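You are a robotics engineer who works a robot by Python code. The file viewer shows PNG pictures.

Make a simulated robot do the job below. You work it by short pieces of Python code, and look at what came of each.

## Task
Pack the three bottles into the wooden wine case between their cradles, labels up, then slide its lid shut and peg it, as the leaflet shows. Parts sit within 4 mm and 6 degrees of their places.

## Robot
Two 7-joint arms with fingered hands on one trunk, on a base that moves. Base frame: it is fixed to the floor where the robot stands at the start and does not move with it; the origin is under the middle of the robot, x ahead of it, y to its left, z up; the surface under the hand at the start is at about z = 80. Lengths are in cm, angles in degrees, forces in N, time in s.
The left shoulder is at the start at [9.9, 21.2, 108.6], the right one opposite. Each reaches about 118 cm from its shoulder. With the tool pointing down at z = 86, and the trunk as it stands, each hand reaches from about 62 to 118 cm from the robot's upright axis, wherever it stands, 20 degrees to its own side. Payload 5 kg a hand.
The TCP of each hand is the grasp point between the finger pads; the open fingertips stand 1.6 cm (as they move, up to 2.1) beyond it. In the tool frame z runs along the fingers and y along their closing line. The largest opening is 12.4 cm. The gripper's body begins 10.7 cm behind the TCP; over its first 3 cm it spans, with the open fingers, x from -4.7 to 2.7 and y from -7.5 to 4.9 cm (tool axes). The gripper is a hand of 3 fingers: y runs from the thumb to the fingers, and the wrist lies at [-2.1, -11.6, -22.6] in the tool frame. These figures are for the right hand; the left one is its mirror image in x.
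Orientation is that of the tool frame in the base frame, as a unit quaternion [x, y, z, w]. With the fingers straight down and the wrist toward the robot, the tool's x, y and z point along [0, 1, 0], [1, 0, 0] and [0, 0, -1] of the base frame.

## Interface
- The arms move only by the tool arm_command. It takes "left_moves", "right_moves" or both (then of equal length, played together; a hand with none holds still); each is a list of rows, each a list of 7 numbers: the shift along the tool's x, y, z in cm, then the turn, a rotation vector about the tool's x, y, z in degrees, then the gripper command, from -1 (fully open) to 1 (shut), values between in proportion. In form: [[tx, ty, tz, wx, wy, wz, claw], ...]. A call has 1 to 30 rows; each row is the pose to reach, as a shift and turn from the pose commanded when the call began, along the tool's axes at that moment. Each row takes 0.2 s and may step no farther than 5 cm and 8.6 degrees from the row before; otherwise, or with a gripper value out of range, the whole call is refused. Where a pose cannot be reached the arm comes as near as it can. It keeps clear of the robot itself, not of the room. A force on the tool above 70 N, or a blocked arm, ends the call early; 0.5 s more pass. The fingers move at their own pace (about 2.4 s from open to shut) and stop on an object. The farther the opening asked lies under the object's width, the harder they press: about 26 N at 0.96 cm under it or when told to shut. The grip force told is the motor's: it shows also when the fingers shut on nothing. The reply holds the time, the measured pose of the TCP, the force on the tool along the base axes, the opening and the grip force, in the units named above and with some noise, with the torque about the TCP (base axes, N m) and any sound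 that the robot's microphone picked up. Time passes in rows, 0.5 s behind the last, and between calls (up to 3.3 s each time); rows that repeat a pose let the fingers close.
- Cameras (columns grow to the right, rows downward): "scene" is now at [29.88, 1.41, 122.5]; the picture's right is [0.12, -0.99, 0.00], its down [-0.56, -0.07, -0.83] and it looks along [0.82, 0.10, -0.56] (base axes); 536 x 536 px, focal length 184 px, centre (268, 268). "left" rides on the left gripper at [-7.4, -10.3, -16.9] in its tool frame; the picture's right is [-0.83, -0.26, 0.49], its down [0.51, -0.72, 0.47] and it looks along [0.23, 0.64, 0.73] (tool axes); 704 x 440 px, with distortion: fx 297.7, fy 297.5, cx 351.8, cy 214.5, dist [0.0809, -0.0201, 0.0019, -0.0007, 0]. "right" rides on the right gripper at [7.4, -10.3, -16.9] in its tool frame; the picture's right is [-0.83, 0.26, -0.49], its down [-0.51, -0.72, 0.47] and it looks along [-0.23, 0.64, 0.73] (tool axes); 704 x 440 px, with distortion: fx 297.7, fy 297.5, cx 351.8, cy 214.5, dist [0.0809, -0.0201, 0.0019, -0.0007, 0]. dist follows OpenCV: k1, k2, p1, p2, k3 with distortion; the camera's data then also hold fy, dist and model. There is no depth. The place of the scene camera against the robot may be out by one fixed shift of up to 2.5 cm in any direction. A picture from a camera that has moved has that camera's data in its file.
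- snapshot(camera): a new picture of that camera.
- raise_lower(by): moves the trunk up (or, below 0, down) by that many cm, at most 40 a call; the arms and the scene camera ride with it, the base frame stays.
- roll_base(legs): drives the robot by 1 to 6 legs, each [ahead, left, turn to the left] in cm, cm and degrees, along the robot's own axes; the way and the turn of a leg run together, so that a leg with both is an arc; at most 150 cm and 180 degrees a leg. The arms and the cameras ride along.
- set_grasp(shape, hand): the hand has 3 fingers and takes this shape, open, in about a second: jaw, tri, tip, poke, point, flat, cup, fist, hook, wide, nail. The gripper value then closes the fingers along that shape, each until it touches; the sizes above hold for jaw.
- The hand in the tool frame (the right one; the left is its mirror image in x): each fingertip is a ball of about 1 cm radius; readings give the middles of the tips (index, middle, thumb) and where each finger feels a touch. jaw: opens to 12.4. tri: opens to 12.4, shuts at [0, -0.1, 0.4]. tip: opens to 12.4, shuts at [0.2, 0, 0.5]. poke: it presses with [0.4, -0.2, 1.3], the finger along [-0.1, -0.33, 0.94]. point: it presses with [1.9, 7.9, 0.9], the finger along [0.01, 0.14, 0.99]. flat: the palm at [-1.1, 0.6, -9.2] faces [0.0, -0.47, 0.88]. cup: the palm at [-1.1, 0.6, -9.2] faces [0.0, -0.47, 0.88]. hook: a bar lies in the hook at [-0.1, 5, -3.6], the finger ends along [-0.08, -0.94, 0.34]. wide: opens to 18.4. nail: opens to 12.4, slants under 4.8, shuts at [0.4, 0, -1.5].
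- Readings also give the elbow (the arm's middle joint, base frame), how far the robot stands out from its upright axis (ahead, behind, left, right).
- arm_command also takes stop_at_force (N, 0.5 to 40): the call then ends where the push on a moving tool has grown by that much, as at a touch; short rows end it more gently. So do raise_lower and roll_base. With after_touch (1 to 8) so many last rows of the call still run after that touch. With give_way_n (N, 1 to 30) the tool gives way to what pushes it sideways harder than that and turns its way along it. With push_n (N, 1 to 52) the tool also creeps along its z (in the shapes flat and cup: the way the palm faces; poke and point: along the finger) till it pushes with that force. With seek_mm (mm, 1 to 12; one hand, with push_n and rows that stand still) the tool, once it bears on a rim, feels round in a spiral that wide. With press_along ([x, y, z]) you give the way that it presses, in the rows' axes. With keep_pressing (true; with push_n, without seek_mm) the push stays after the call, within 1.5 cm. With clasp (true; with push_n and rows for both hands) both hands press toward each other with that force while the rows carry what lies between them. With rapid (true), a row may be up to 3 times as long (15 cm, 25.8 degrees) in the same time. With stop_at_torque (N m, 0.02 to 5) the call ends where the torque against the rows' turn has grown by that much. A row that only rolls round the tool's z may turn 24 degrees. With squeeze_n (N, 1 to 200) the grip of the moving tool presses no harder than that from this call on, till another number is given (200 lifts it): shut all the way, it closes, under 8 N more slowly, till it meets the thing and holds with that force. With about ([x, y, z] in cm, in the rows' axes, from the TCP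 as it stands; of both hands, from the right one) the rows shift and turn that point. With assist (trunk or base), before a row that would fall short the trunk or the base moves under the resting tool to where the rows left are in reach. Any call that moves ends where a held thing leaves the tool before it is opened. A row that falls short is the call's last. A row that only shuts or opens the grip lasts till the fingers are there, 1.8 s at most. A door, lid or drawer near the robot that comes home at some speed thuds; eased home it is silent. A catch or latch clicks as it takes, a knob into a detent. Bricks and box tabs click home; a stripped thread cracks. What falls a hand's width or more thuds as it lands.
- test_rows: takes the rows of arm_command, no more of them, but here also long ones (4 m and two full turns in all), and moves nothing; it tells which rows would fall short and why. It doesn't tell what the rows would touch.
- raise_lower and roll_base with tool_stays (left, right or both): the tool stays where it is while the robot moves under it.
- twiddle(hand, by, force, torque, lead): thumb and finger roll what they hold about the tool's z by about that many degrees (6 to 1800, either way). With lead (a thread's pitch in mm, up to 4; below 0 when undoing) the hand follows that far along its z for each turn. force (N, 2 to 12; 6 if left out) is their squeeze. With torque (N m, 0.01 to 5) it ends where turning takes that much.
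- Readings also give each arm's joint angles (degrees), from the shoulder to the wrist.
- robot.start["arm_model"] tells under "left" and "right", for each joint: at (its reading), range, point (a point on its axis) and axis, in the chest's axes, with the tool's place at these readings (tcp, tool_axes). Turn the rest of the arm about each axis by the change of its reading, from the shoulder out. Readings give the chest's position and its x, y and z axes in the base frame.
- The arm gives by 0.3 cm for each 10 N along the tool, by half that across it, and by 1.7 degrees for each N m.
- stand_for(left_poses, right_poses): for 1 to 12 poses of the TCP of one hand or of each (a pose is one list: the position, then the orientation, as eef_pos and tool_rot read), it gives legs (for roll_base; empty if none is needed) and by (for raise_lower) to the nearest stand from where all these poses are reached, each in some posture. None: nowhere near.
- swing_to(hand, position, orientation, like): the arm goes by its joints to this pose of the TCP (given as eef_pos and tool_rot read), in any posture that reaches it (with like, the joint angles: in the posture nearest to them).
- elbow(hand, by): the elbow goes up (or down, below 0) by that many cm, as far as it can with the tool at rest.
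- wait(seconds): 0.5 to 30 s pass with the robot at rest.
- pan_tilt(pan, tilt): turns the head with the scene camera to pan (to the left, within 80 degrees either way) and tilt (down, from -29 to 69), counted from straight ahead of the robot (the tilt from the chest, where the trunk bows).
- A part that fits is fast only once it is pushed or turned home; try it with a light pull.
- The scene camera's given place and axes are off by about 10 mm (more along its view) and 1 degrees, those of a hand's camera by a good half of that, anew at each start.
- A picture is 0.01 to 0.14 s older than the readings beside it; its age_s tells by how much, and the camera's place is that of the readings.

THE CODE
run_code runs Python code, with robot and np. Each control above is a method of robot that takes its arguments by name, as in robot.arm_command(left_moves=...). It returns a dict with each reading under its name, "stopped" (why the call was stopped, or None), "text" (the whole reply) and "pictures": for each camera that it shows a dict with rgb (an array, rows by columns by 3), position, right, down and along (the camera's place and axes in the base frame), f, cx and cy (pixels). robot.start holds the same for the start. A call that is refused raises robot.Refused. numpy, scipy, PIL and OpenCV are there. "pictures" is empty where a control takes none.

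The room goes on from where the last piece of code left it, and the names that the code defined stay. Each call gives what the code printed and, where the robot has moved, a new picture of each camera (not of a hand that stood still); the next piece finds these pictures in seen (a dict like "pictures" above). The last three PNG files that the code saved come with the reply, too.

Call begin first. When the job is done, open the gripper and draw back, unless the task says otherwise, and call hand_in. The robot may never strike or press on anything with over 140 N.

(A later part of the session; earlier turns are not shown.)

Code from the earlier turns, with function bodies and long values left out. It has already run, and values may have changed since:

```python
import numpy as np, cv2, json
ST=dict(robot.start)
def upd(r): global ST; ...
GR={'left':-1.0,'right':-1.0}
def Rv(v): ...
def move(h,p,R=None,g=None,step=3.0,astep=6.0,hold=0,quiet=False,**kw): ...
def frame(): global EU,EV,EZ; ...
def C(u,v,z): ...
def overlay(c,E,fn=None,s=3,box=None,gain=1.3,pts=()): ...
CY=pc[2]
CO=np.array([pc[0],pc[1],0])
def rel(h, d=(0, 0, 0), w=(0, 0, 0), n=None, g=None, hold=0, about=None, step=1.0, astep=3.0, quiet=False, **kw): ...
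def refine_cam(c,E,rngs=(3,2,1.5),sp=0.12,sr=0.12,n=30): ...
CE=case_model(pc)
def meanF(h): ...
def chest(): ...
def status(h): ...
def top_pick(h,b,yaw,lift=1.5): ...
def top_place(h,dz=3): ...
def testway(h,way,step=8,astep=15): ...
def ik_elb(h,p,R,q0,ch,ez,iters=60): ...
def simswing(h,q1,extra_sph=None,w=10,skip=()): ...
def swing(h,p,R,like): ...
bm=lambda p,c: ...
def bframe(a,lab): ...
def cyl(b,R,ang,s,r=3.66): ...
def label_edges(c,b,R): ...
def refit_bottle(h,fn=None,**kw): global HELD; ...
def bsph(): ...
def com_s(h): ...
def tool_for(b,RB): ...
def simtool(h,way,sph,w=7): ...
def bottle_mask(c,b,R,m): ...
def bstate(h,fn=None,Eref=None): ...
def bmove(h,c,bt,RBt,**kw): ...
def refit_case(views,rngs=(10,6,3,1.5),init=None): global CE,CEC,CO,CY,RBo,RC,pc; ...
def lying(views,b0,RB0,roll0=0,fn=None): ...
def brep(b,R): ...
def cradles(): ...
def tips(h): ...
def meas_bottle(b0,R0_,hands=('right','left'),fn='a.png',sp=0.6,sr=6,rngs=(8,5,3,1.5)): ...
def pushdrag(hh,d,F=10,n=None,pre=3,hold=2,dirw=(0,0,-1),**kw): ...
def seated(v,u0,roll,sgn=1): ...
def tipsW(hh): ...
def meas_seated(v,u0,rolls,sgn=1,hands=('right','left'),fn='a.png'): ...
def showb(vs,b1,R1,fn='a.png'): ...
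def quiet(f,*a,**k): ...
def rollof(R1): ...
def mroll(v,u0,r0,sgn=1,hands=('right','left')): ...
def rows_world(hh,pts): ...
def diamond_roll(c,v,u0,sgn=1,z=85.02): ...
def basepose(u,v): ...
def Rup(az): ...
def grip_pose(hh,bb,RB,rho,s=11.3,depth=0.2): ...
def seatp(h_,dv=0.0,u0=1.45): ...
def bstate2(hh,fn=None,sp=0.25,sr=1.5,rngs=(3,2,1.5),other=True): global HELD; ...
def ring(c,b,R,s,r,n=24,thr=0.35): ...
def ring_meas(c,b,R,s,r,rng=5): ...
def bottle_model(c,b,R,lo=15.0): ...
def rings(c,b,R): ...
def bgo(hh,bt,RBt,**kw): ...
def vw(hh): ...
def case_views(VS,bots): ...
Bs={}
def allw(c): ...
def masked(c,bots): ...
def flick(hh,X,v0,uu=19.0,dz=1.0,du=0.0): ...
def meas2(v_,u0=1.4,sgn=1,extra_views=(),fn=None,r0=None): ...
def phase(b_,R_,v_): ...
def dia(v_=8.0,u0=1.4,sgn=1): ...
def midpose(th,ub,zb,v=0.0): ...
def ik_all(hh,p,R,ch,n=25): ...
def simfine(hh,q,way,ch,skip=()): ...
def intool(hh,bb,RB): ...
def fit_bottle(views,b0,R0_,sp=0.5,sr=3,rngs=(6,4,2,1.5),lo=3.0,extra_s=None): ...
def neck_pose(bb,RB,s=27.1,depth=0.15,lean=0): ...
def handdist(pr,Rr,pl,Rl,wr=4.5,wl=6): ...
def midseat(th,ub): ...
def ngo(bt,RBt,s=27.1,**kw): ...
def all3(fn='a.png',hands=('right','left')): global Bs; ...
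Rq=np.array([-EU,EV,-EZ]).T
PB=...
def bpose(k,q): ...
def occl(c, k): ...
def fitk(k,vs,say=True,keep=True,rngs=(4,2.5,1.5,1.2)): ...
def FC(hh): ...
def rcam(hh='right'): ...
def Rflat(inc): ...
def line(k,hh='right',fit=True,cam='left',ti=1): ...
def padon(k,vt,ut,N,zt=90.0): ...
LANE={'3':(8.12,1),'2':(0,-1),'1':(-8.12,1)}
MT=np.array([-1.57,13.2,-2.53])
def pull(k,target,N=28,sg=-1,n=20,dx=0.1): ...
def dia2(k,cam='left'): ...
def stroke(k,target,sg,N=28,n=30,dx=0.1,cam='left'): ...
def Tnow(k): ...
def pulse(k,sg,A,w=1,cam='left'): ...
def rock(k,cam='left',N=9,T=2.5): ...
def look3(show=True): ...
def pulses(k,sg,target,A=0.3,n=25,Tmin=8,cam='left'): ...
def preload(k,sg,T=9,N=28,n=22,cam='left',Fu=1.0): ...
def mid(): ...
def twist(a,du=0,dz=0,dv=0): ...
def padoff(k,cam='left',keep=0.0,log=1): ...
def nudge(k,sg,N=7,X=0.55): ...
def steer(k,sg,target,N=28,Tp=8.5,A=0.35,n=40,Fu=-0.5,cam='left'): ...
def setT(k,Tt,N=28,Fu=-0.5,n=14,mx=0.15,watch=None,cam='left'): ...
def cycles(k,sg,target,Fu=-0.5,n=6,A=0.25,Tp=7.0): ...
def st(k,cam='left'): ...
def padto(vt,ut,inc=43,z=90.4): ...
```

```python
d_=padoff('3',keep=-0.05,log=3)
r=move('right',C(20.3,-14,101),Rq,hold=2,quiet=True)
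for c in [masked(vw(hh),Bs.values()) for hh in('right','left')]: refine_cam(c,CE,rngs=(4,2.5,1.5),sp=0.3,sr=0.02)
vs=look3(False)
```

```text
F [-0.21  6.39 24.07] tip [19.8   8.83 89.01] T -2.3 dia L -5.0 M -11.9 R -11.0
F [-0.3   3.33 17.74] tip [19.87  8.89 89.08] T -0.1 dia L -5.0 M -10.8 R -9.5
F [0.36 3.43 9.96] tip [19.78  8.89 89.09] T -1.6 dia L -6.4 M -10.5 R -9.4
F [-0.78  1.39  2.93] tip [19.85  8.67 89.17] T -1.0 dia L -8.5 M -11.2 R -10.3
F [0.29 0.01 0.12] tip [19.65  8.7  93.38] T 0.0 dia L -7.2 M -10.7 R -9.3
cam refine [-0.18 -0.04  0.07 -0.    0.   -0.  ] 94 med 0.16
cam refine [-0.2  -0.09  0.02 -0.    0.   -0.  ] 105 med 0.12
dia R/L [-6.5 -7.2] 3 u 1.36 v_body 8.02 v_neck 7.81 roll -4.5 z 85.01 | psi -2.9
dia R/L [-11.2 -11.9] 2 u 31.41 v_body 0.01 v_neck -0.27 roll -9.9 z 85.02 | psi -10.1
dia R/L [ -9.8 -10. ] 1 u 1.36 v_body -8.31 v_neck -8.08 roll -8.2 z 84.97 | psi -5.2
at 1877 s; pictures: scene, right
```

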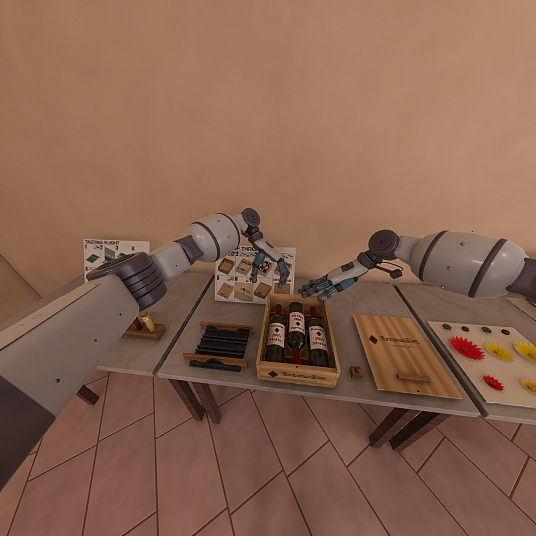

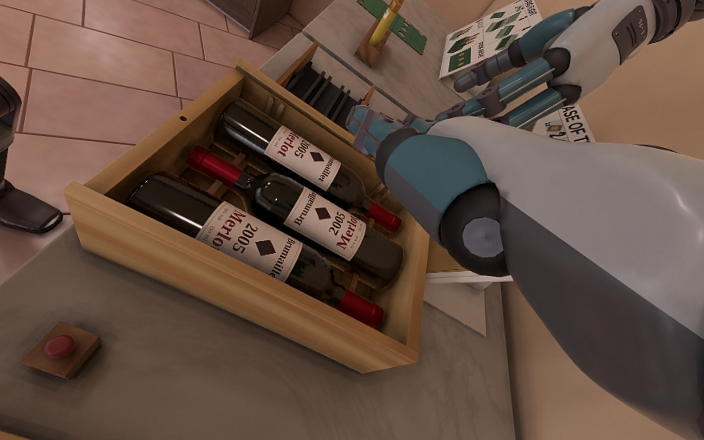

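```python
refit_case([masked(vw(hh),Bs.values()) for hh in('right','left')],rngs=(4,2.5,1.5)); print(CO,CY)
for k in PB: Bs[k]=bpose(k,PB[k])
Rq=np.array([-EU,EV,-EZ]).T
move('right',C(20,-18,98),Rflat(49),quiet=True)
padto(-9.0,20.0,inc=49); st('1')
d_=cycles('1',+1,2.5,Fu=-0.8,n=7,A=0.45,Tp=8.0)
```

```text
4 154 med 0.22 [53.99 10.42  8.69]
2.5 157 med 0.19 [53.99 10.41  8.69]
1.5 161 med 0.17 [53.99 10.42  8.69]
[53.99 10.42  0.  ] 8.686006716465725
F [-0.3  -0.89  2.11] tip [20.02 -9.16 89.28] T 0.4 dia L -7.9 M -12.0 R -10.2
F [-0.94 -8.3  27.37] tip [20.24 -9.05 89.02] T 2.3 dia L -7.9 M -11.5 R -4.8
F [ -0.99 -13.7   29.55] tip [20.05 -8.95 89.06] T 7.9 dia L -8.0 M -11.9 R -4.3
A 0.45 F [ -1.33 -13.53  28.22] tip [20.02 -8.8  88.87] T 9.0 dia L -8.5 M -12.0 R -1.7
A 0.45 F [ -0.85 -12.23  27.4 ] tip [20.21 -8.62 89.16] T 8.9 dia L -8.9 M -11.4 R 1.8
   relax:F [ 0.39 -4.58 26.26] tip [20.1  -8.59 89.04] T 1.6 dia L -10.2 M -10.2 R 5.1
at 1909 s; pictures: scene, right
```

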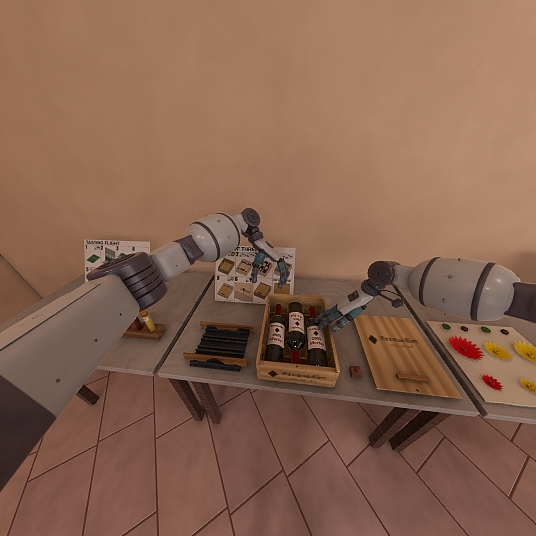

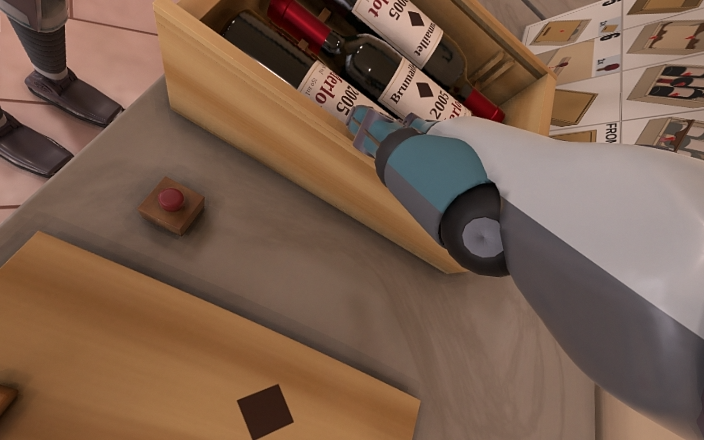

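```python
d_=padoff('1',keep=0.0,log=2)
r=move('right',C(20.3,-14,101),Rq,hold=2,quiet=True)
vs=look3(False)
```

```text
F [ 0.34  0.25 22.91] tip [20.11 -8.46 88.99] T -2.1 dia L -10.0 M -9.4 R 7.0
F [ 0.52 -0.96 18.06] tip [20.07 -8.58 89.2 ] T -1.0 dia L -10.1 M -9.4 R 7.0
F [ 0.57 -0.75 12.89] tip [20.03 -8.51 89.12] T -0.4 dia L -10.3 M -9.5 R 7.3
F [ 0.71 -0.5   7.62] tip [20.02 -8.54 89.18] T -0.3 dia L -10.2 M -9.6 R 7.5
F [ 0.34 -0.17  3.06] tip [20.11 -8.55 89.06] T -0.1 dia L -10.2 M -9.5 R 7.5
F [-0.03  0.27  0.09] tip [20.09 -8.69 93.25] T -0.3 dia L -10.1 M -9.0 R 7.9
dia R/L [-10.6 -10.2] 3 u 1.33 v_body 8.15 v_neck 7.84 roll -9.3 z 84.98 | psi -9.8
dia R/L [-9.9 -9. ] 2 u 31.38 v_body 0.10 v_neck -0.10 roll -10.0 z 85.03 | psi -11.6
dia R/L [8.3 7.8] 1 u 1.27 v_body -8.03 v_neck -7.95 roll 6.1 z 84.98 | psi 4.8
at 1930 s; pictures: scene, right
```

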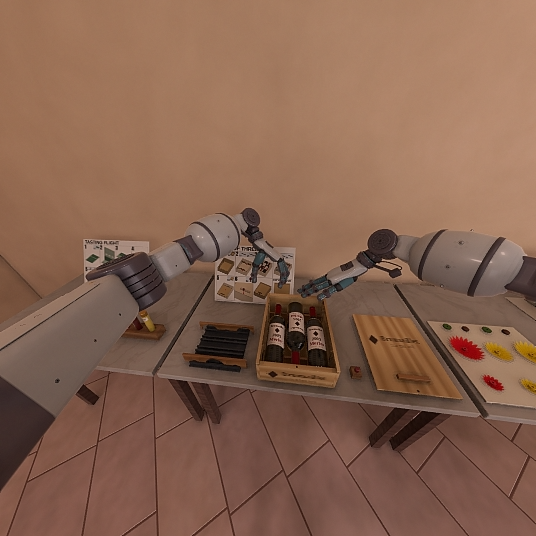

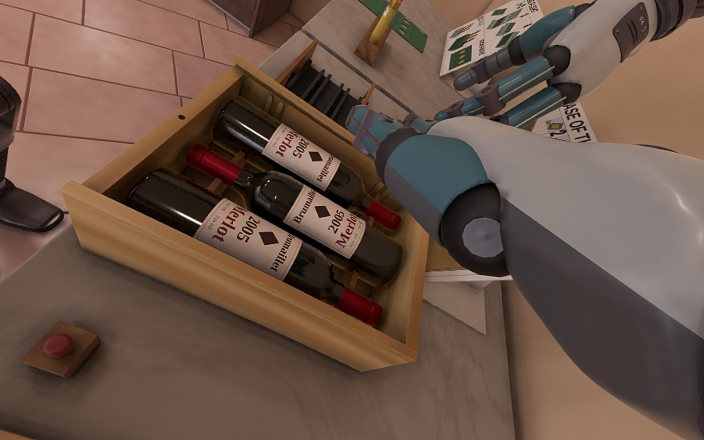

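```python
move('right',C(20,-16,98),Rflat(46),quiet=True)
padto(7.6,19.8,inc=46); st('3')
d_=steer('3',+1,0.5,Tp=8.3,A=0.45,n=30,Fu=-1.3)
for i in range(2): rel('right',0.15*EZ-0.2*EV+0.03*EU,n=2,hold=2,quiet=True)
st('3')
d_=padoff('3',keep=-0.1,log=2)
r=move('right',C(20.3,-14,101),Rq,hold=2,quiet=True)
vs=look3(False)
```

```text
F [ 0.3  -0.62  2.8 ] tip [19.66  7.58 89.24] T 0.3 dia L -10.5 M -8.8 R 8.7
F [ 0.3  -0.62  2.8 ] tip [19.66  7.58 89.24] T 0.3 dia L -10.5 M -8.8 R 8.7
F [-0.23 -1.32  6.17] tip [19.64  7.81 89.37] T 0.9 dia L -10.5 M -9.6 R 7.7
F [ 0.12 -2.38 10.57] tip [19.73  7.96 89.31] T 2.0 dia L -10.1 M -10.3 R 6.7
F [-0.87 -4.84 15.62] tip [19.8   7.91 89.26] T 4.1 dia L -9.0 M -8.5 R 9.0
F [-0.72 -5.42 18.71] tip [19.84  8.02 89.2 ] T 5.0 dia L -7.9 M -8.6 R 9.1
F [-1.59 -5.98 21.77] tip [19.83  8.03 89.3 ] T 5.5 dia L -6.6 M -11.3 R 5.7
F [-1.12 -5.24 23.24] tip [19.8   8.13 89.25] T 5.3 dia L -6.4 M -11.3 R 5.8
F [-1.65 -8.4  27.87] tip [19.68  8.2  89.14] T 8.9 dia L -5.9 M -10.1 R 7.4
A 0.45 F [-1.62 -5.73 27.3 ] tip [19.7   8.24 89.18] T 6.5 dia L -6.0 M -10.2 R 7.1
F [-1.97 -6.84 28.42] tip [19.65  8.19 89.27] T 7.3 dia L -5.8 M -10.3 R 7.0
F [-1.23 -6.72 27.94] tip [19.76  8.32 89.27] T 8.0 dia L -6.0 M -10.7 R 6.2
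A 0.51 F [-1.7  -7.34 27.6 ] tip [19.81  8.25 89.18] T 8.2 dia L -5.8 M -10.6 R 6.5
A 0.57 F [-0.89 -6.61 27.1 ] tip [19.71  8.43 89.2 ] T 8.6 dia L -5.9 M -10.6 R 6.6
A 0.63 F [-1.04 -6.2  27.44] tip [19.65  8.27 89.22] T 7.2 dia L -5.8 M -11.0 R 6.1
F [-0.96 -7.22 27.43] tip [19.66  8.32 89.2 ] T 8.5 dia L -5.8 M -10.8 R 6.3
A 0.65 F [-0.74 -7.19 26.77] tip [19.72  8.5  89.14] T 9.6 dia L -5.7 M -9.9 R 7.5
A 0.65 F [-1.36 -6.44 27.24] tip [19.68  8.48 89.1 ] T 8.8 dia L -5.6 M -8.5 R 9.1
A 0.65 F [-0.9  -5.19 26.39] tip [19.76  8.55 89.22] T 7.9 dia L -5.6 M -9.7 R 7.7
A 0.65 F [-0.5  -3.97 25.98] tip [19.85  8.78 89.14] T 8.1 dia L -1.3 M -10.6 R 8.0
A 0.55 F [ 0.27  3.71 27.23] tip [19.94  8.88 89.2 ] T 1.2 dia L -1.6 M -11.2 R 9.3
F [-0.43  4.35 27.31] tip [19.77  9.   89.01] T 1.4 dia L 1.7 M -10.1 R 11.1
F [-0.24  6.86 22.72] tip [19.74  8.71 89.  ] T -3.7 dia L -2.3 M -12.4 R 7.9
F [ 0.37  5.7  19.49] tip [19.7   8.62 89.  ] T -3.4 dia L -3.5 M -11.6 R 8.7
F [ 0.07  4.88 14.47] tip [19.63  8.63 89.16] T -3.1 dia L -4.9 M -11.4 R 9.1
F [0.66 3.98 9.88] tip [19.66  8.64 89.21] T -2.7 dia L -6.3 M -10.5 R 10.3
F [0.57 1.98 5.7 ] tip [19.6   8.58 89.19] T -1.4 dia L -7.6 M -10.6 R 10.3
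F [0.03 0.21 1.56] tip [19.69  8.45 89.29] T -0.1 dia L -8.4 M -11.6 R 8.9
F [-0.2   0.23 -0.02] tip [19.67  8.53 93.06] T -0.2 dia L -7.4 M -10.7 R 10.4
dia R/L [-7.1 -7.4] 3 u 1.30 v_body 8.00 v_neck 7.78 roll -4.5 z 85.02 | psi -2.6
dia R/L [-11.4 -11.4] 2 u 31.39 v_body -0.01 v_neck -0.25 roll -9.9 z 85.01 | psi -9.8
dia R/L [ 9.5 10.5] 1 u 1.26 v_body -8.25 v_neck -8.06 roll 10.8 z 84.96 | psi 12.9
at 1997 s; pictures: scene
```

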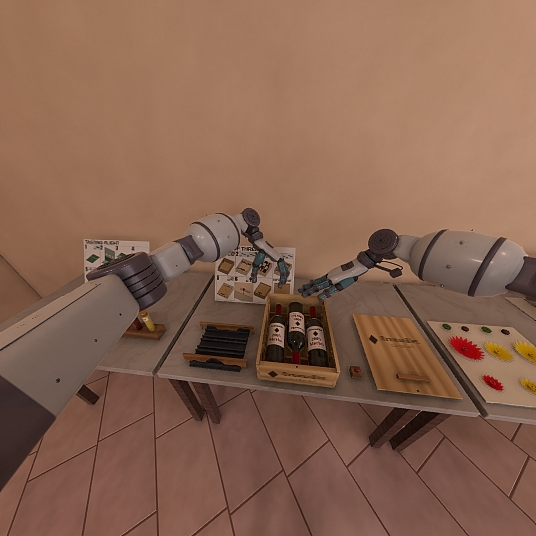

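```python
def padoff2(k,T0=0.0,cam='left',log=3):
    for i in range(12):
        F=meanF('right')
        if F[2]<2.5: break
        beta=(tipsW('right')[1][1]-LANE[k][0])/4.2; e=T0*F[2]/28-Tnow(k); eu=-0.02*F[2]-F@EU; dz=0.5
        r=rel('right',dz*EZ+float(np.clip(0.03*e,-0.12,0.12)+dz*(0.1+0.4*beta))*EV-float(np.clip(0.04*eu-0.05*dz,-0.1,0.1))*EU,n=3,hold=2,quiet=True)
        if i%log==log-1: st(k,cam)
    r=rel('right',4*EZ,step=1,hold=2,quiet=True); return st(k,cam)
move('right',C(20,-16,98),Rflat(46),quiet=True)
padto(7.6,19.8,inc=46); st('3')
d_=steer('3',+1,0.5,Tp=8.0,A=0.5,n=30,Fu=-1.3)
d_=setT('3',1.0,Fu=-1.0)
```

```text
F [0.1  0.13 1.91] tip [19.72  7.65 89.34] T -0.3 dia L -8.2 M -11.7 R 8.7
F [0.1  0.13 1.91] tip [19.72  7.65 89.34] T -0.3 dia L -8.2 M -11.7 R 8.8
F [ 0.27 -0.37  4.26] tip [19.66  7.78 89.18] T 0.0 dia L -8.7 M -10.4 R 10.5
F [ 0.1  -1.94  8.83] tip [19.73  7.96 89.4 ] T 1.6 dia L -4.6 M -12.4 R 8.0
F [-0.02 -1.19  5.92] tip [19.85  8.55 89.2 ] T 1.8 dia L -2.9 M -13.6 R 6.8
F [-0.41  0.41 13.88] tip [19.76  8.44 89.16] T 0.7 dia L -3.9 M -11.1 R 9.7
F [-0.6  -0.64 18.08] tip [19.8   8.55 89.2 ] T 2.5 dia L -2.3 M -11.4 R 9.1
F [-0.43 -1.36 22.09] tip [19.72  8.8  89.15] T 4.9 dia L 1.5 M -12.6 R 7.7
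F [ 0.05  3.4  26.29] tip [19.64  8.71 89.07] T 0.3 dia L 1.0 M -11.9 R 8.7
at 2027 s; pictures: scene, right
```

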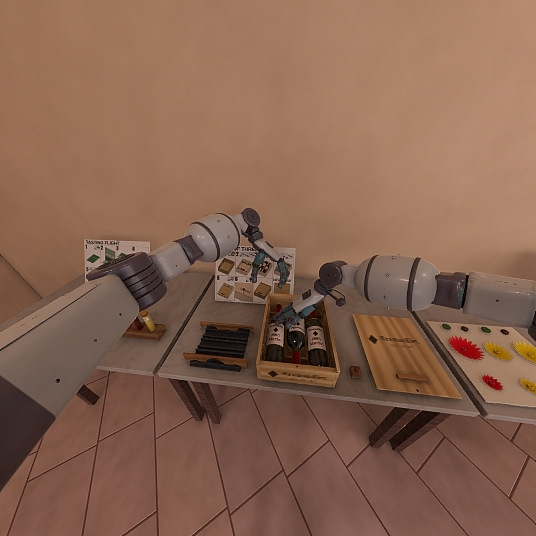

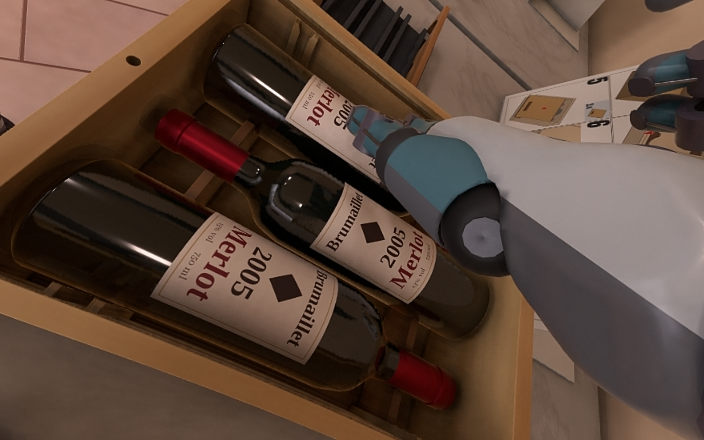

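```python
d_=padoff2('3',T0=0.0,log=2)
r=move('right',C(20.3,-14,101),Rq,hold=2,quiet=True)
vs=look3(False)
```

```text
F [-0.05  3.92 18.77] tip [19.83  8.81 89.16] T -0.8 dia L -1.5 M -10.3 R 10.4
F [-0.29  2.74 11.01] tip [19.66  8.72 89.09] T -1.2 dia L -0.9 M -12.0 R 8.1
F [0.1  1.59 2.94] tip [19.73  8.75 89.33] T -1.1 dia L -1.2 M -11.4 R 9.2
F [ 0.28 -0.2  -0.14] tip [19.76  8.79 93.41] T 0.2 dia L 3.8 M -10.7 R 10.4
dia R/L [3.8 4. ] 3 u 1.39 v_body 8.11 v_neck 7.81 roll 5.8 z 85.01 | psi 5.9
dia R/L [-11.6 -11.6] 2 u 31.46 v_body -0.02 v_neck -0.24 roll -10.0 z 85.04 | psi -9.8
dia R/L [ 8.9 10.6] 1 u 1.30 v_body -8.26 v_neck -8.12 roll 10.6 z 84.98 | psi 12.8
at 2048 s; pictures: scene, right
```

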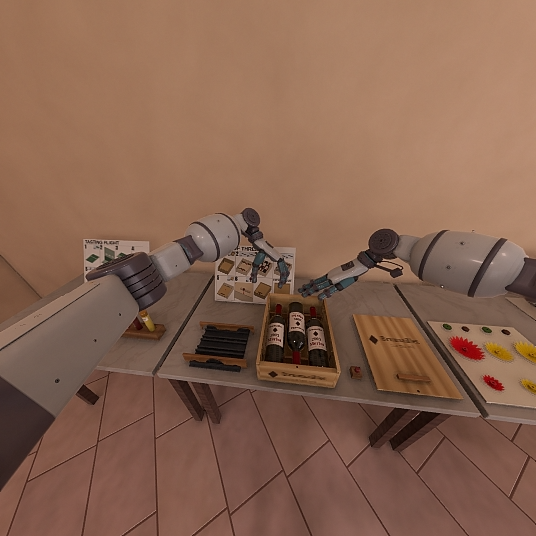

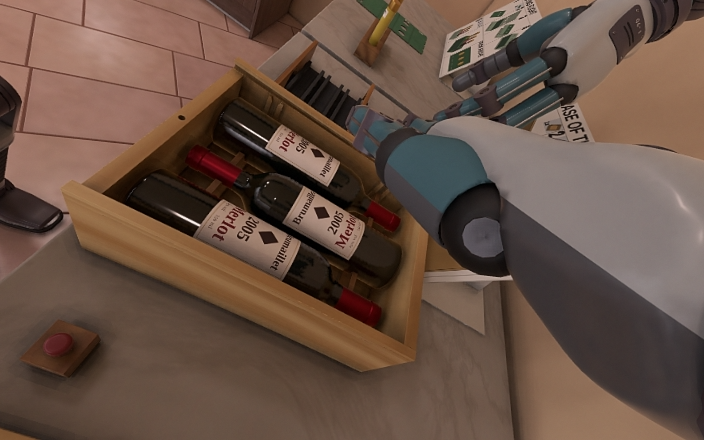

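```python
def fine(k,target,tol=0.9,Fu=-1.0,n=12,T1=3.5,cam='left'):
    d_=setT(k,-1.3,Fu=Fu,cam=cam); Ti=T1; A=0.3
    for i in range(n):
        e=target-d_
        if abs(e)<tol: break
        sg=np.sign(e); d0=d_
        print('  load %.1f:'%(sg*Ti),end=''); dl=setT(k,sg*Ti,Fu=Fu,mx=0.12,watch=(d0+sg*(max(abs(e)-1.5,1.5)+(5 if sg>0 else 0))),cam=cam)
        if Ti>=7 and sg*(dl-d0)<(1.5 if sg<0 else 6): pulse(k,sg,A,cam=cam); A=min(A+0.07,0.6)
        print('  relax:',end=''); d_=setT(k,-1.3,Fu=Fu,mx=0.12,cam=cam)
        if sg*(d_-d0)<0.7: Ti=min(Ti+1.3,8.5)
        if sg*(target-d_)<0: Ti=T1; A=0.3
    return d_
move('right',C(20,-16,98),Rflat(46),quiet=True)
padto(8.6,19.8,inc=46); st('3')
d_=fine('3',-5.0)
```

```text
F [ 0.03 -0.29  3.16] tip [19.7   8.67 89.29] T 0.7 dia L 3.4 M -11.3 R 9.3
F [-1.24  5.21 28.34] tip [19.58  8.57 89.08] T -2.2 dia L 1.7 M -13.0 R 7.3
  load -3.5:F [-1.51  7.14 27.23] tip [19.5   8.56 89.22] T -4.3 dia L 0.2 M -13.1 R 7.1
  relax:F [-1.15  5.79 28.7 ] tip [19.62  8.7  89.16] T -1.8 dia L 1.4 M -13.3 R 7.0
  load -4.8:F [ 0.04  7.74 27.28] tip [19.68  8.59 89.12] T -4.7 dia L 0.2 M -13.3 R 7.1
  relax:F [-0.67  5.33 28.33] tip [19.76  8.63 89.15] T -1.9 dia L 0.7 M -13.1 R 7.2
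  load -6.1:F [-0.83  8.62 26.83] tip [19.64  8.59 89.11] T -5.6 dia L 0.0 M -13.0 R 7.3
  relax:F [-2.03  5.8  28.85] tip [19.62  8.65 89.09] T -2.1 dia L 1.3 M -11.6 R 9.0
  load -7.4:F [-0.83 11.31 26.84] tip [19.54  8.58 89.19] T -8.4 dia L 0.0 M -12.7 R 7.8
A 0.30 F [-0.91  9.26 26.32] tip [19.66  8.59 89.1 ] T -6.3 dia L -0.7 M -12.5 R 8.0
  relax:F [-1.34  5.02 29.57] tip [19.66  8.65 89.17] T -1.3 dia L -1.6 M -12.7 R 7.7
  load -7.4:watch
F [-0.57  6.82 27.3 ] tip [19.65  8.2  89.12] T -6.3 dia L -3.8 M -12.4 R 8.0
  relax:F [-0.24  3.17 27.63] tip [19.8   8.48 89.07] T -0.8 dia L -4.5 M -12.9 R 7.6
at 2109 s; pictures: scene, right
```

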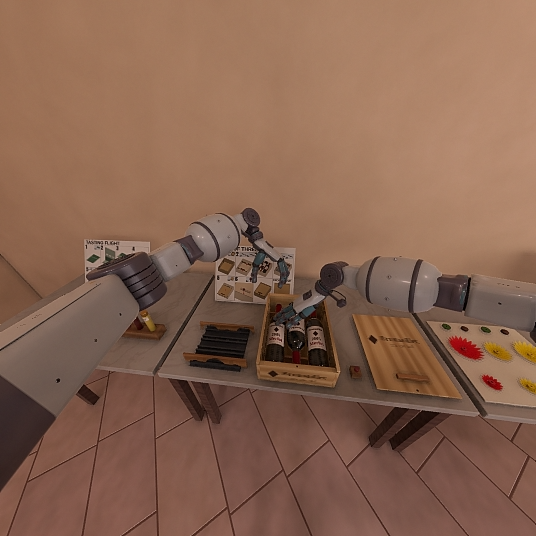

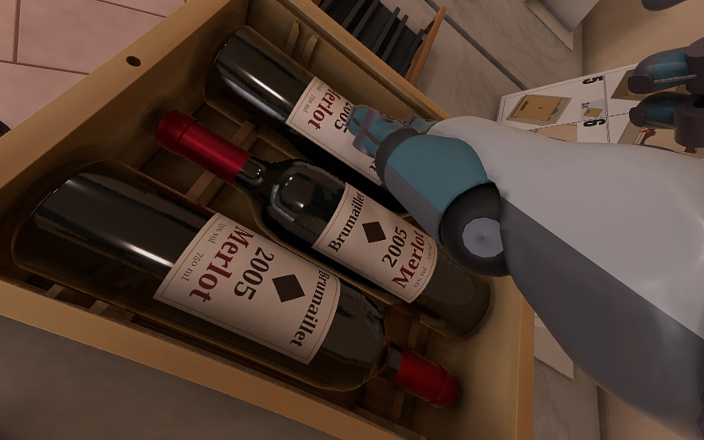

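```python
d_=padoff2('3',T0=0.5,log=2)
r=move('right',C(20.3,-14,101),Rq,hold=2,quiet=True)
vs=look3(False)
```

```text
F [-0.18  1.85 20.75] tip [19.7   8.54 89.1 ] T 0.2 dia L -0.9 M -12.9 R 7.2
F [-0.17  1.91 12.48] tip [19.92  8.59 89.18] T -0.5 dia L -3.8 M -12.2 R 8.2
F [0.26 1.93 4.54] tip [19.86  8.6  89.19] T -1.4 dia L -4.2 M -11.3 R 9.3
F [-0.04 -0.21  0.09] tip [19.95  8.74 93.4 ] T 0.2 dia L 0.9 M -11.5 R 9.6
dia R/L [1.3 0.7] 3 u 1.53 v_body 8.00 v_neck 7.87 roll 3.2 z 85.01 | psi 5.0
dia R/L [-11.7 -11.4] 2 u 31.46 v_body 0.01 v_neck -0.28 roll -10.1 z 85.03 | psi -10.3
dia R/L [ 9.1 10.4] 1 u 1.27 v_body -8.27 v_neck -8.08 roll 10.8 z 84.96 | psi 13.1
at 2128 s; pictures: scene, right
```

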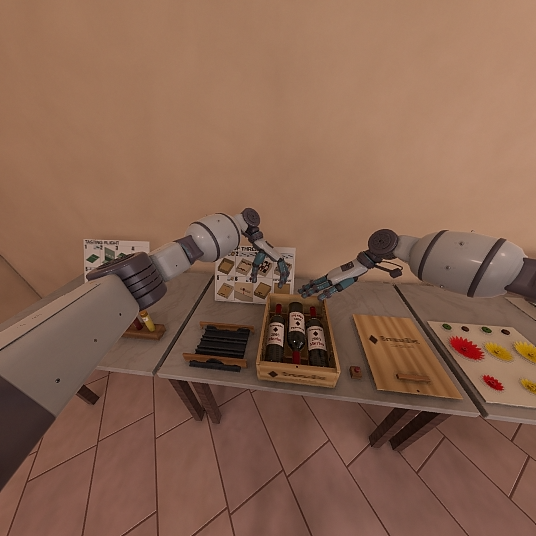

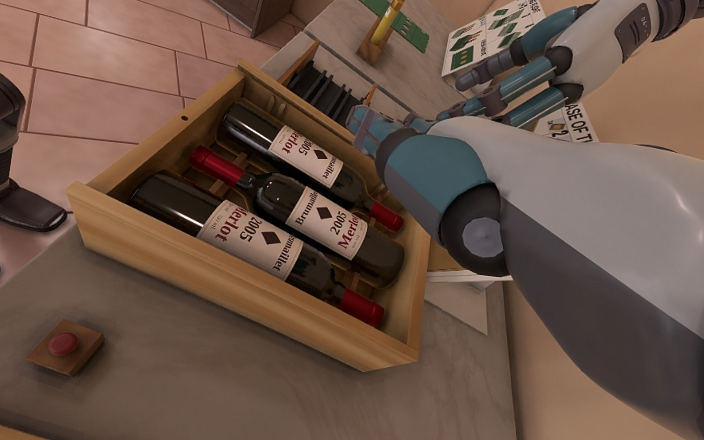

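```python
r=move('right',C(20,-22,99),Rflat(47),quiet=True)
RqL=Rv(10*EV)@np.array([EU,-EV,-EZ]).T; print(np.round(np.array([EU,EV,EZ])@RqL,2))
ph=C(19.0,8.0,92)
testway('left',[(ph+6*EZ,RqL),(ph,RqL),(ph-2.5*EZ,RqL)])
simfine('left',np.array(ST['left_joint angles']),[(ph+6*EZ,RqL),(ph-2.5*EZ,RqL)],chest())
print(handdist(C(18.6,-20,90),Rflat(47),ph-2*EZ,RqL))
```

```text
[[ 0.98  0.   -0.17]
 [ 0.   -1.   -0.  ]
 [-0.17  0.   -0.98]]
4 rows: every row is in reach
left fingertips at the last pose, as now bent (base frame): [[71.2, 15.8, 89.3], [73.6, 16.2, 89.0], [70.8, 26.4, 89.2]]
     [ 80.  33. -72.  80. 104. -73. -48.] maxstep 11 minq6 73 margin 28 (np.float64(19.68), 'caseL')
     [ 75.  31. -73.  75. 102. -70. -53.] maxstep 11 minq6 70 margin 28 (np.float64(11.27), 'caseL')
(np.float64(11.9), 12, 11)
at 2129 s; pictures: scene, right
```

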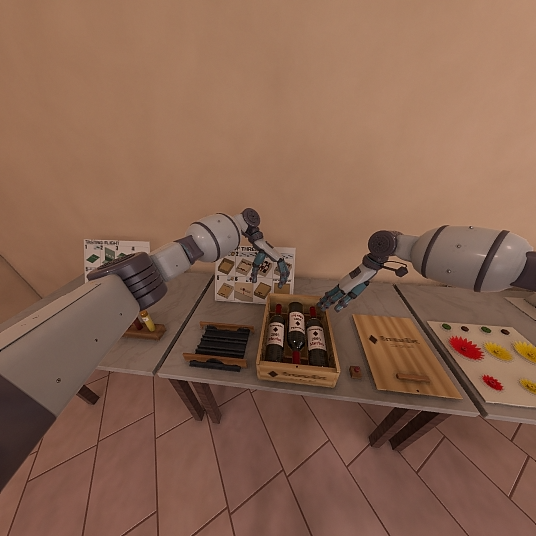

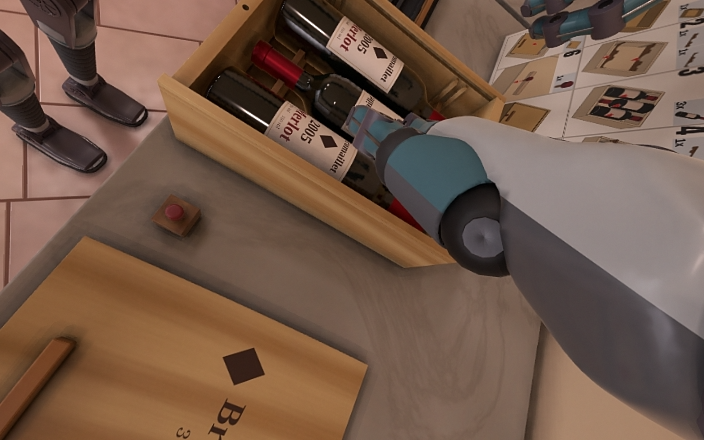

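```python
r=upd(robot.set_grasp(shape='tip',hand='left')); GR['left']=-1.0
r=move('left',ph+6*EZ,RqL,g=1.0,hold=10); 
r=move('left',ph-1.2*EZ,RqL,step=1.2,hold=3,stop_at_force=5); print(tipsW('left'))
def dias(cam='left'):
    c=rcam(cam); return np.round([diamond_roll(c,LANE[j][0],PB[j][0],LANE[j][1],z=85.0) for j in '321'],1)
print(dias(),dias(),dias('right'))
c=rcam('left'); overlay(c,allw(c),'a.png',2);
```

```text
left t 2133.5 p [71.64 21.22 98.13] F [-0.4, -0.2, 0.0] T [0.03, -0.03, -0.01] open 3.35 gf 0.1 stop: None
   err [0.08 0.02 0.13] [-0.16  0.12  0.08]
left t 2137.4 p [71.72 21.18 90.79] F [0.0, 0.1, 0.1] T [-0.01, 0.02, 0.02] open 0.0 gf 26.1 stop: None
   err [ 0.16 -0.02 -0.01] [ 0.1  -0.33  0.05]
[[18.65  7.48 90.3 ]
 [21.48  8.28 97.54]
 [19.21  8.84 90.46]]
[  1.  -12.8   9.7] [  0.9 -12.8   9.8] [ 1.4 -9.5 10.1]
at 2137 s; pictures: scene, left, a.png
```

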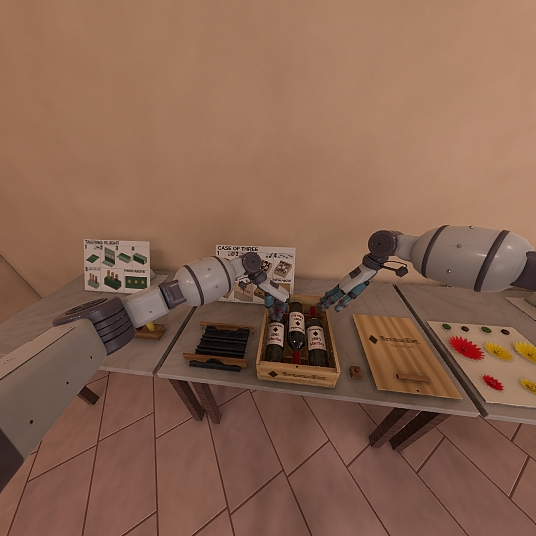

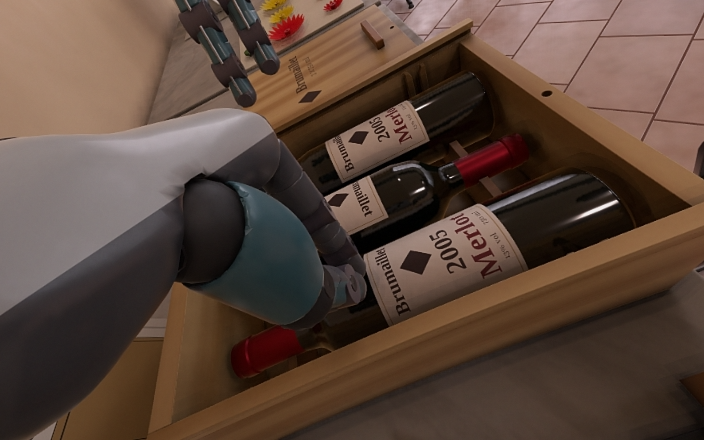

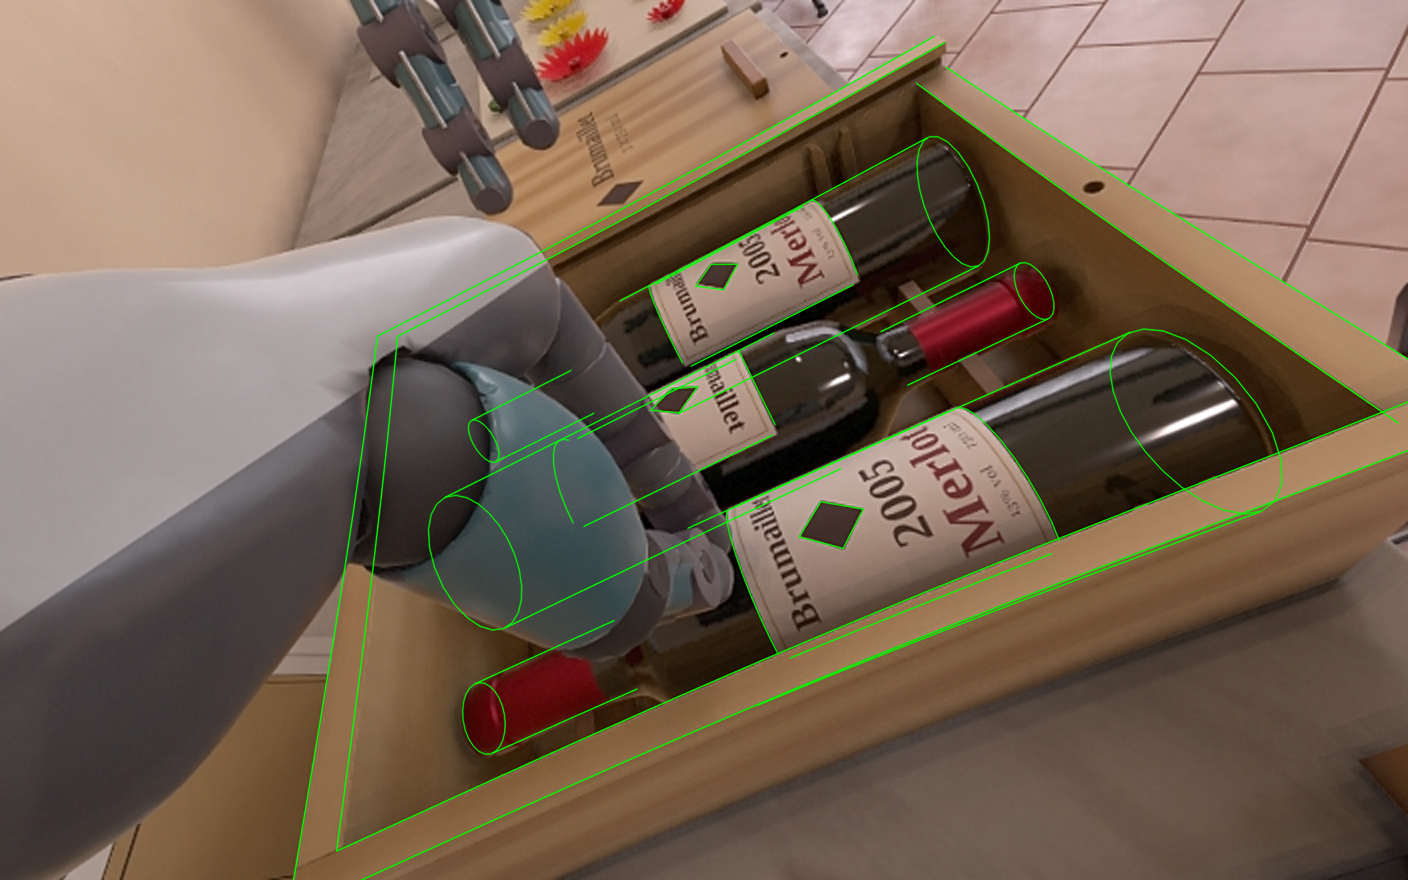

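```python
r=rel('left',-0.15*EV,-6*EU,about=C(18.9,8.15,90.35),hold=2,quiet=True); print(tipsW('left'))
for i in range(14):
    r=rel('left',-0.2*EZ,n=1,hold=3,quiet=True)
    if meanF('left')[2]>11: break
print(FC('left'),tipsW('left')[[0,2]],dias())
r=rel('left',-0.12*EV,n=1,hold=3,quiet=True); print(FC('left'),dias())
def st(k,cam='left'):
    D=dict(zip('321',dias(cam))); t_=tipsW('right')[1]; F=FC('right'); be=(t_[1]-LANE[k][0])/4.2
    print('F',F,'tip',np.round(t_,2),'T %.1f dia L %.1f M %.1f R %.1f'%(-F[1]+be*F[2],D['3'],D['2'],D['1']),'FL',FC('left')); return D[k]
padto(-7.5,20.0,inc=47); st('1')
```

```text
[[18.62  7.33 90.21]
 [21.43  8.9  97.33]
 [19.17  8.7  90.23]]
[-1.23  2.15 13.89] [[18.59  7.37 89.7 ]
 [19.12  8.61 89.74]] [  2.  -13.4   9.6]
[-1.54  2.87 14.05] [ -0.4 -12.5   9.7]
F [0.21 0.4  2.25] tip [19.89 -7.52 89.57] T -0.1 dia L -0.5 M -12.6 R 9.0 FL [ 0.09  3.25 12.69]
at 2158 s; pictures: scene, right, left
```

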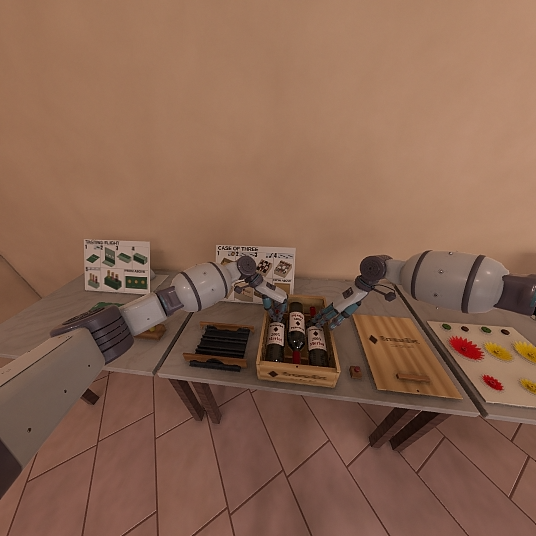

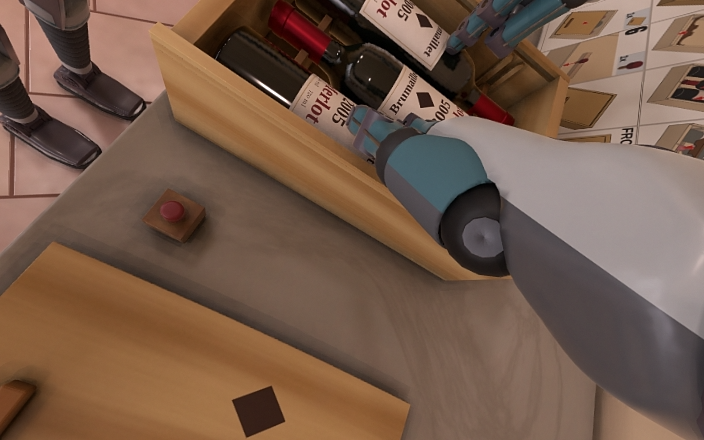

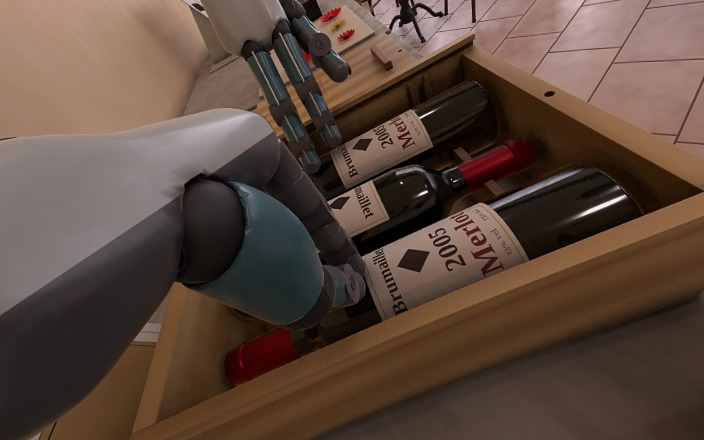

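```python
r=rel('left',0.08*EV,n=1,hold=3,quiet=True)
d_=fine('1',-2.3,T1=6.0,Fu=-1.2,n=14)
```

```text
F [-1.09  3.94 27.75] tip [20.02 -7.59 89.2 ] T -0.4 dia L -1.3 M -14.5 R 8.3 FL [0.97 2.58 9.57]
  load -6.0:F [-0.35  6.89 26.07] tip [19.83 -7.9  89.4 ] T -5.5 dia L -0.7 M -14.3 R 7.8 FL [1.05 3.25 8.85]
  relax:F [-1.47  5.21 29.49] tip [19.87 -7.69 89.27] T -2.2 dia L 0.9 M -13.2 R 8.9 FL [1.5  2.33 8.88]
  load -7.3:F [-1.25  5.67 26.8 ] tip [19.98 -8.24 89.16] T -6.4 dia L 0.7 M -13.8 R 8.0 FL [0.47 2.89 9.19]
A 0.30 F [-1.36  4.38 26.85] tip [19.93 -8.38 89.02] T -6.0 dia L 0.8 M -13.5 R 8.1 FL [0.25 3.26 9.3 ]
  relax:F [-1.64  0.46 26.54] tip [20.18 -8.34 89.13] T -1.9 dia L 0.9 M -13.6 R 9.1 FL [-0.01  3.49  9.37]
  load -8.5:F [-0.48  5.17 25.55] tip [19.92 -8.62 88.88] T -8.2 dia L 0.9 M -13.2 R 7.2 FL [-0.18  3.08  8.77]
  relax:F [-1.8  -0.19 29.52] tip [20.02 -8.28 89.07] T -0.9 dia L 0.8 M -13.2 R 9.2 FL [0.34 4.12 8.96]
  load -8.5:F [-0.62  5.45 26.85] tip [19.99 -8.68 88.97] T -9.0 dia L 0.9 M -13.8 R 5.9 FL [0.26 2.66 8.86]
  relax:F [-1.68 -0.44 28.9 ] tip [20.16 -8.37 89.07] T -1.3 dia L 1.0 M -13.7 R 9.0 FL [0.02 3.67 9.22]
  load -8.5:F [ 0.16  3.92 26.64] tip [20.09 -8.73 88.94] T -7.8 dia L 1.0 M -13.9 R 6.9 FL [0.29 3.11 8.92]
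  relax:F [-1.21 -1.36 29.57] tip [20.2  -8.47 89.02] T -1.1 dia L 1.1 M -12.9 R 10.1 FL [0.14 4.27 9.04]
  load -8.5:F [-0.65  5.   27.23] tip [20.21 -8.55 88.94] T -7.8 dia L 1.2 M -13.7 R 7.0 FL [-0.58  3.51  9.37]
  relax:F [-1.34 -2.63 29.5 ] tip [20.28 -8.61 88.99] T -0.8 dia L 1.2 M -13.5 R 9.9 FL [-0.34  4.13  8.71]
  load -8.5:F [-0.95  5.04 26.32] tip [20.23 -8.63 89.07] T -8.2 dia L 1.5 M -13.4 R 7.3 FL [-1.18  3.54  8.72]
  relax:F [-1.83  0.24 28.8 ] tip [20.22 -8.38 89.04] T -2.0 dia L 1.4 M -12.6 R 10.3 FL [-0.65  4.16  8.9 ]
  load -8.5:F [-0.81  3.83 26.79] tip [20.12 -8.63 88.95] T -7.1 dia L 1.5 M -12.9 R 8.2 FL [-0.96  3.32  8.86]
  relax:F [-1.98 -0.66 29.38] tip [20.18 -8.51 89.09] T -2.0 dia L 1.4 M -12.9 R 9.7 FL [-0.7   4.13  8.72]
  load -8.5:F [ 0.06  3.65 25.88] tip [20.35 -8.75 89.01] T -7.5 dia L 1.6 M -13.2 R 8.5 FL [-1.3   3.53  9.34]
A 0.37 F [-0.84  3.87 26.42] tip [20.19 -8.72 88.95] T -7.7 dia L 1.6 M -13.2 R 7.8 FL [-1.18  3.59  9.25]
  relax:F [-1.18 -0.04 29.68] tip [20.12 -8.44 89.1 ] T -2.2 dia L 1.4 M -12.8 R 10.4 FL [-0.81  4.37  8.97]
  load -8.5:F [-1.12  3.31 27.63] tip [20.17 -8.75 88.96] T -7.5 dia L 1.5 M -12.9 R 8.6 FL [-0.94  3.57  8.36]
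  relax:F [-0.68 -1.91 29.18] tip [20.17 -8.57 89.03] T -1.2 dia L 1.5 M -13.3 R 10.4 FL [-0.65  4.75  8.52]
  load -8.5:F [-0.7   3.91 26.95] tip [20.37 -8.75 88.86] T -7.9 dia L 1.8 M -13.0 R 8.0 FL [-0.84  3.38  9.49]
  relax:F [-1.28 -1.52 28.87] tip [20.19 -8.56 89.05] T -1.5 dia L 1.6 M -13.0 R 10.8 FL [-0.88  5.12  8.48]
  load -8.5:F [-0.67  5.32 26.79] tip [20.36 -8.7  88.94] T -9.0 dia L 1.8 M -13.2 R 7.8 FL [-1.6   3.61  8.67]
  relax:F [-1.52 -1.25 29.24] tip [20.23 -8.54 89.05] T -1.6 dia L 1.6 M -13.2 R 10.4 FL [-0.86  4.35  8.39]
  load -8.5:F [ 0.15  3.37 27.15] tip [20.26 -8.73 88.94] T -7.3 dia L 1.6 M -13.3 R 8.3 FL [-1.03  3.81  8.94]
  relax:F [-1.23 -0.69 26.8 ] tip [20.41 -8.49 88.86] T -1.7 dia L 1.7 M -13.3 R 10.1 FL [-1.37  4.6   8.52]
  load -8.5:F [-1.13  5.04 27.6 ] tip [20.33 -8.72 88.83] T -9.0 dia L 1.7 M -13.0 R 8.4 FL [-0.72  3.7   8.77]
  relax:F [-1.5  -2.36 29.68] tip [20.32 -8.57 89.04] T -0.8 dia L 1.6 M -13.2 R 10.4 FL [-0.84  4.7   8.73]
at 2318 s; pictures: scene, right
```

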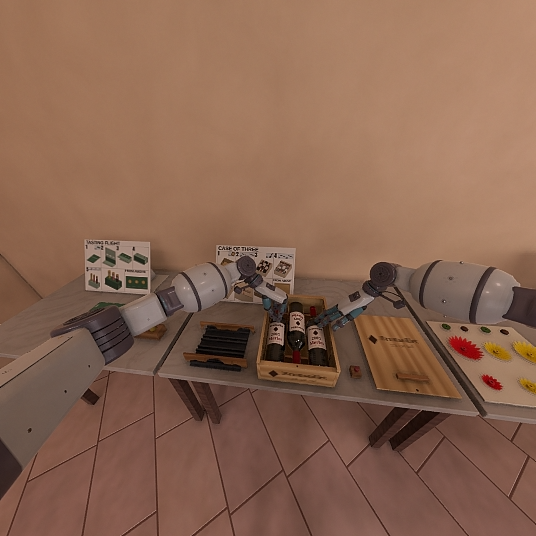

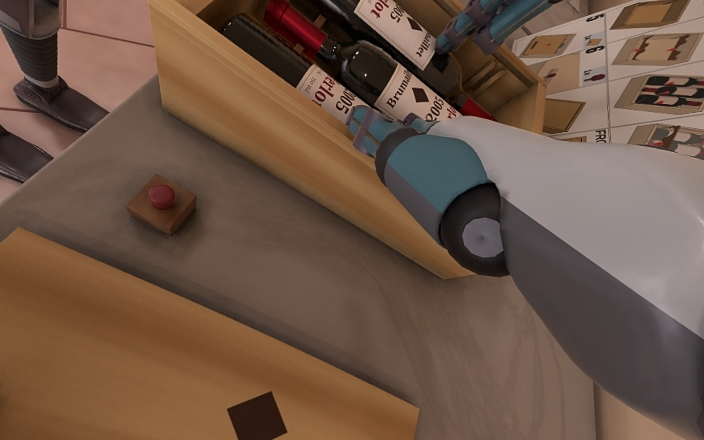

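```python
d_=padoff2('1',log=9)
padto(-7.2,19.9,inc=47); st('1')
d_=steer('1',-1,3.0,Tp=8.5,A=0.3,n=30,Fu=-1.2)
```

```text
F [ 0.2  -0.35  0.45] tip [20.3  -8.81 92.98] T 0.3 dia L 1.8 M -13.3 R 9.5 FL [-3.06  4.74 11.94]
F [-0.16  0.15  3.49] tip [19.95 -6.78 89.08] T 1.0 dia L 1.8 M -13.5 R 8.9 FL [-2.44  5.13 12.37]
F [-0.16  0.15  3.49] tip [19.95 -6.78 89.08] T 1.0 dia L 1.8 M -13.3 R 8.9 FL [-2.44  5.13 12.37]
F [-0.03  0.2   6.44] tip [20.03 -6.75 89.05] T 1.9 dia L 0.9 M -14.5 R 8.9 FL [-1.95  4.97 12.47]
F [-0.31  1.64  9.31] tip [20.05 -6.74 88.8 ] T 1.4 dia L 1.9 M -13.5 R 8.7 FL [-1.49  4.47 11.93]
F [ 0.22  3.37 12.61] tip [19.92 -6.81 88.94] T 0.6 dia L 2.0 M -13.7 R 8.6 FL [-1.49  4.35 11.37]
F [-0.01  6.36 16.11] tip [20.13 -6.91 88.97] T -1.7 dia L 2.0 M -13.9 R 8.1 FL [-0.93  3.78 10.75]
F [ 0.01  8.9  19.69] tip [19.94 -6.87 88.97] T -3.0 dia L 2.0 M -13.7 R 7.5 FL [-0.42  4.1  10.26]
F [-0.04 10.69 23.32] tip [19.93 -6.95 89.04] T -4.2 dia L 2.1 M -12.7 R 6.1 FL [-0.82  3.33  9.76]
F [-0.69 12.8  24.15] tip [19.95 -6.96 88.9 ] T -6.1 dia L 2.2 M -13.5 R 5.8 FL [-0.19  3.23  8.82]
F [-0.45 15.05 26.46] tip [19.93 -7.03 88.94] T -8.2 dia L 2.3 M -13.6 R 5.4 FL [0.19 3.06 8.93]
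A 0.30 F [-0.66 13.7  27.24] tip [19.89 -7.12 89.02] T -7.2 dia L 2.0 M -13.4 R 4.6 FL [-0.18  2.79  8.17]
A 0.30 F [-0.7  13.29 26.97] tip [19.87 -7.11 89.03] T -6.8 dia L 2.2 M -13.5 R 4.5 FL [-0.33  2.9   8.19]
F [-0.68 13.69 27.55] tip [20.01 -7.26 88.98] T -8.1 dia L 2.2 M -13.6 R 4.4 FL [-0.35  2.96  8.28]
A 0.36 F [-0.87 13.59 27.21] tip [19.98 -7.24 89.12] T -7.9 dia L 2.5 M -13.6 R 3.5 FL [-0.35  3.27  7.91]
A 0.36 F [-1.21 12.91 27.08] tip [20.03 -7.24 89.12] T -7.2 dia L 2.2 M -13.5 R 3.5 FL [-0.02  3.12  7.58]
A 0.42 F [-0.82 13.04 26.53] tip [20.02 -7.31 89.13] T -7.9 dia L 2.4 M -13.5 R 3.2 FL [-0.69  3.25  7.75]
A 0.48 F [-1.13 12.7  27.27] tip [20.21 -7.15 88.94] T -6.4 dia L 2.4 M -13.6 R 2.9 FL [-0.41  2.83  8.09]
at 2358 s; pictures: scene, right
```

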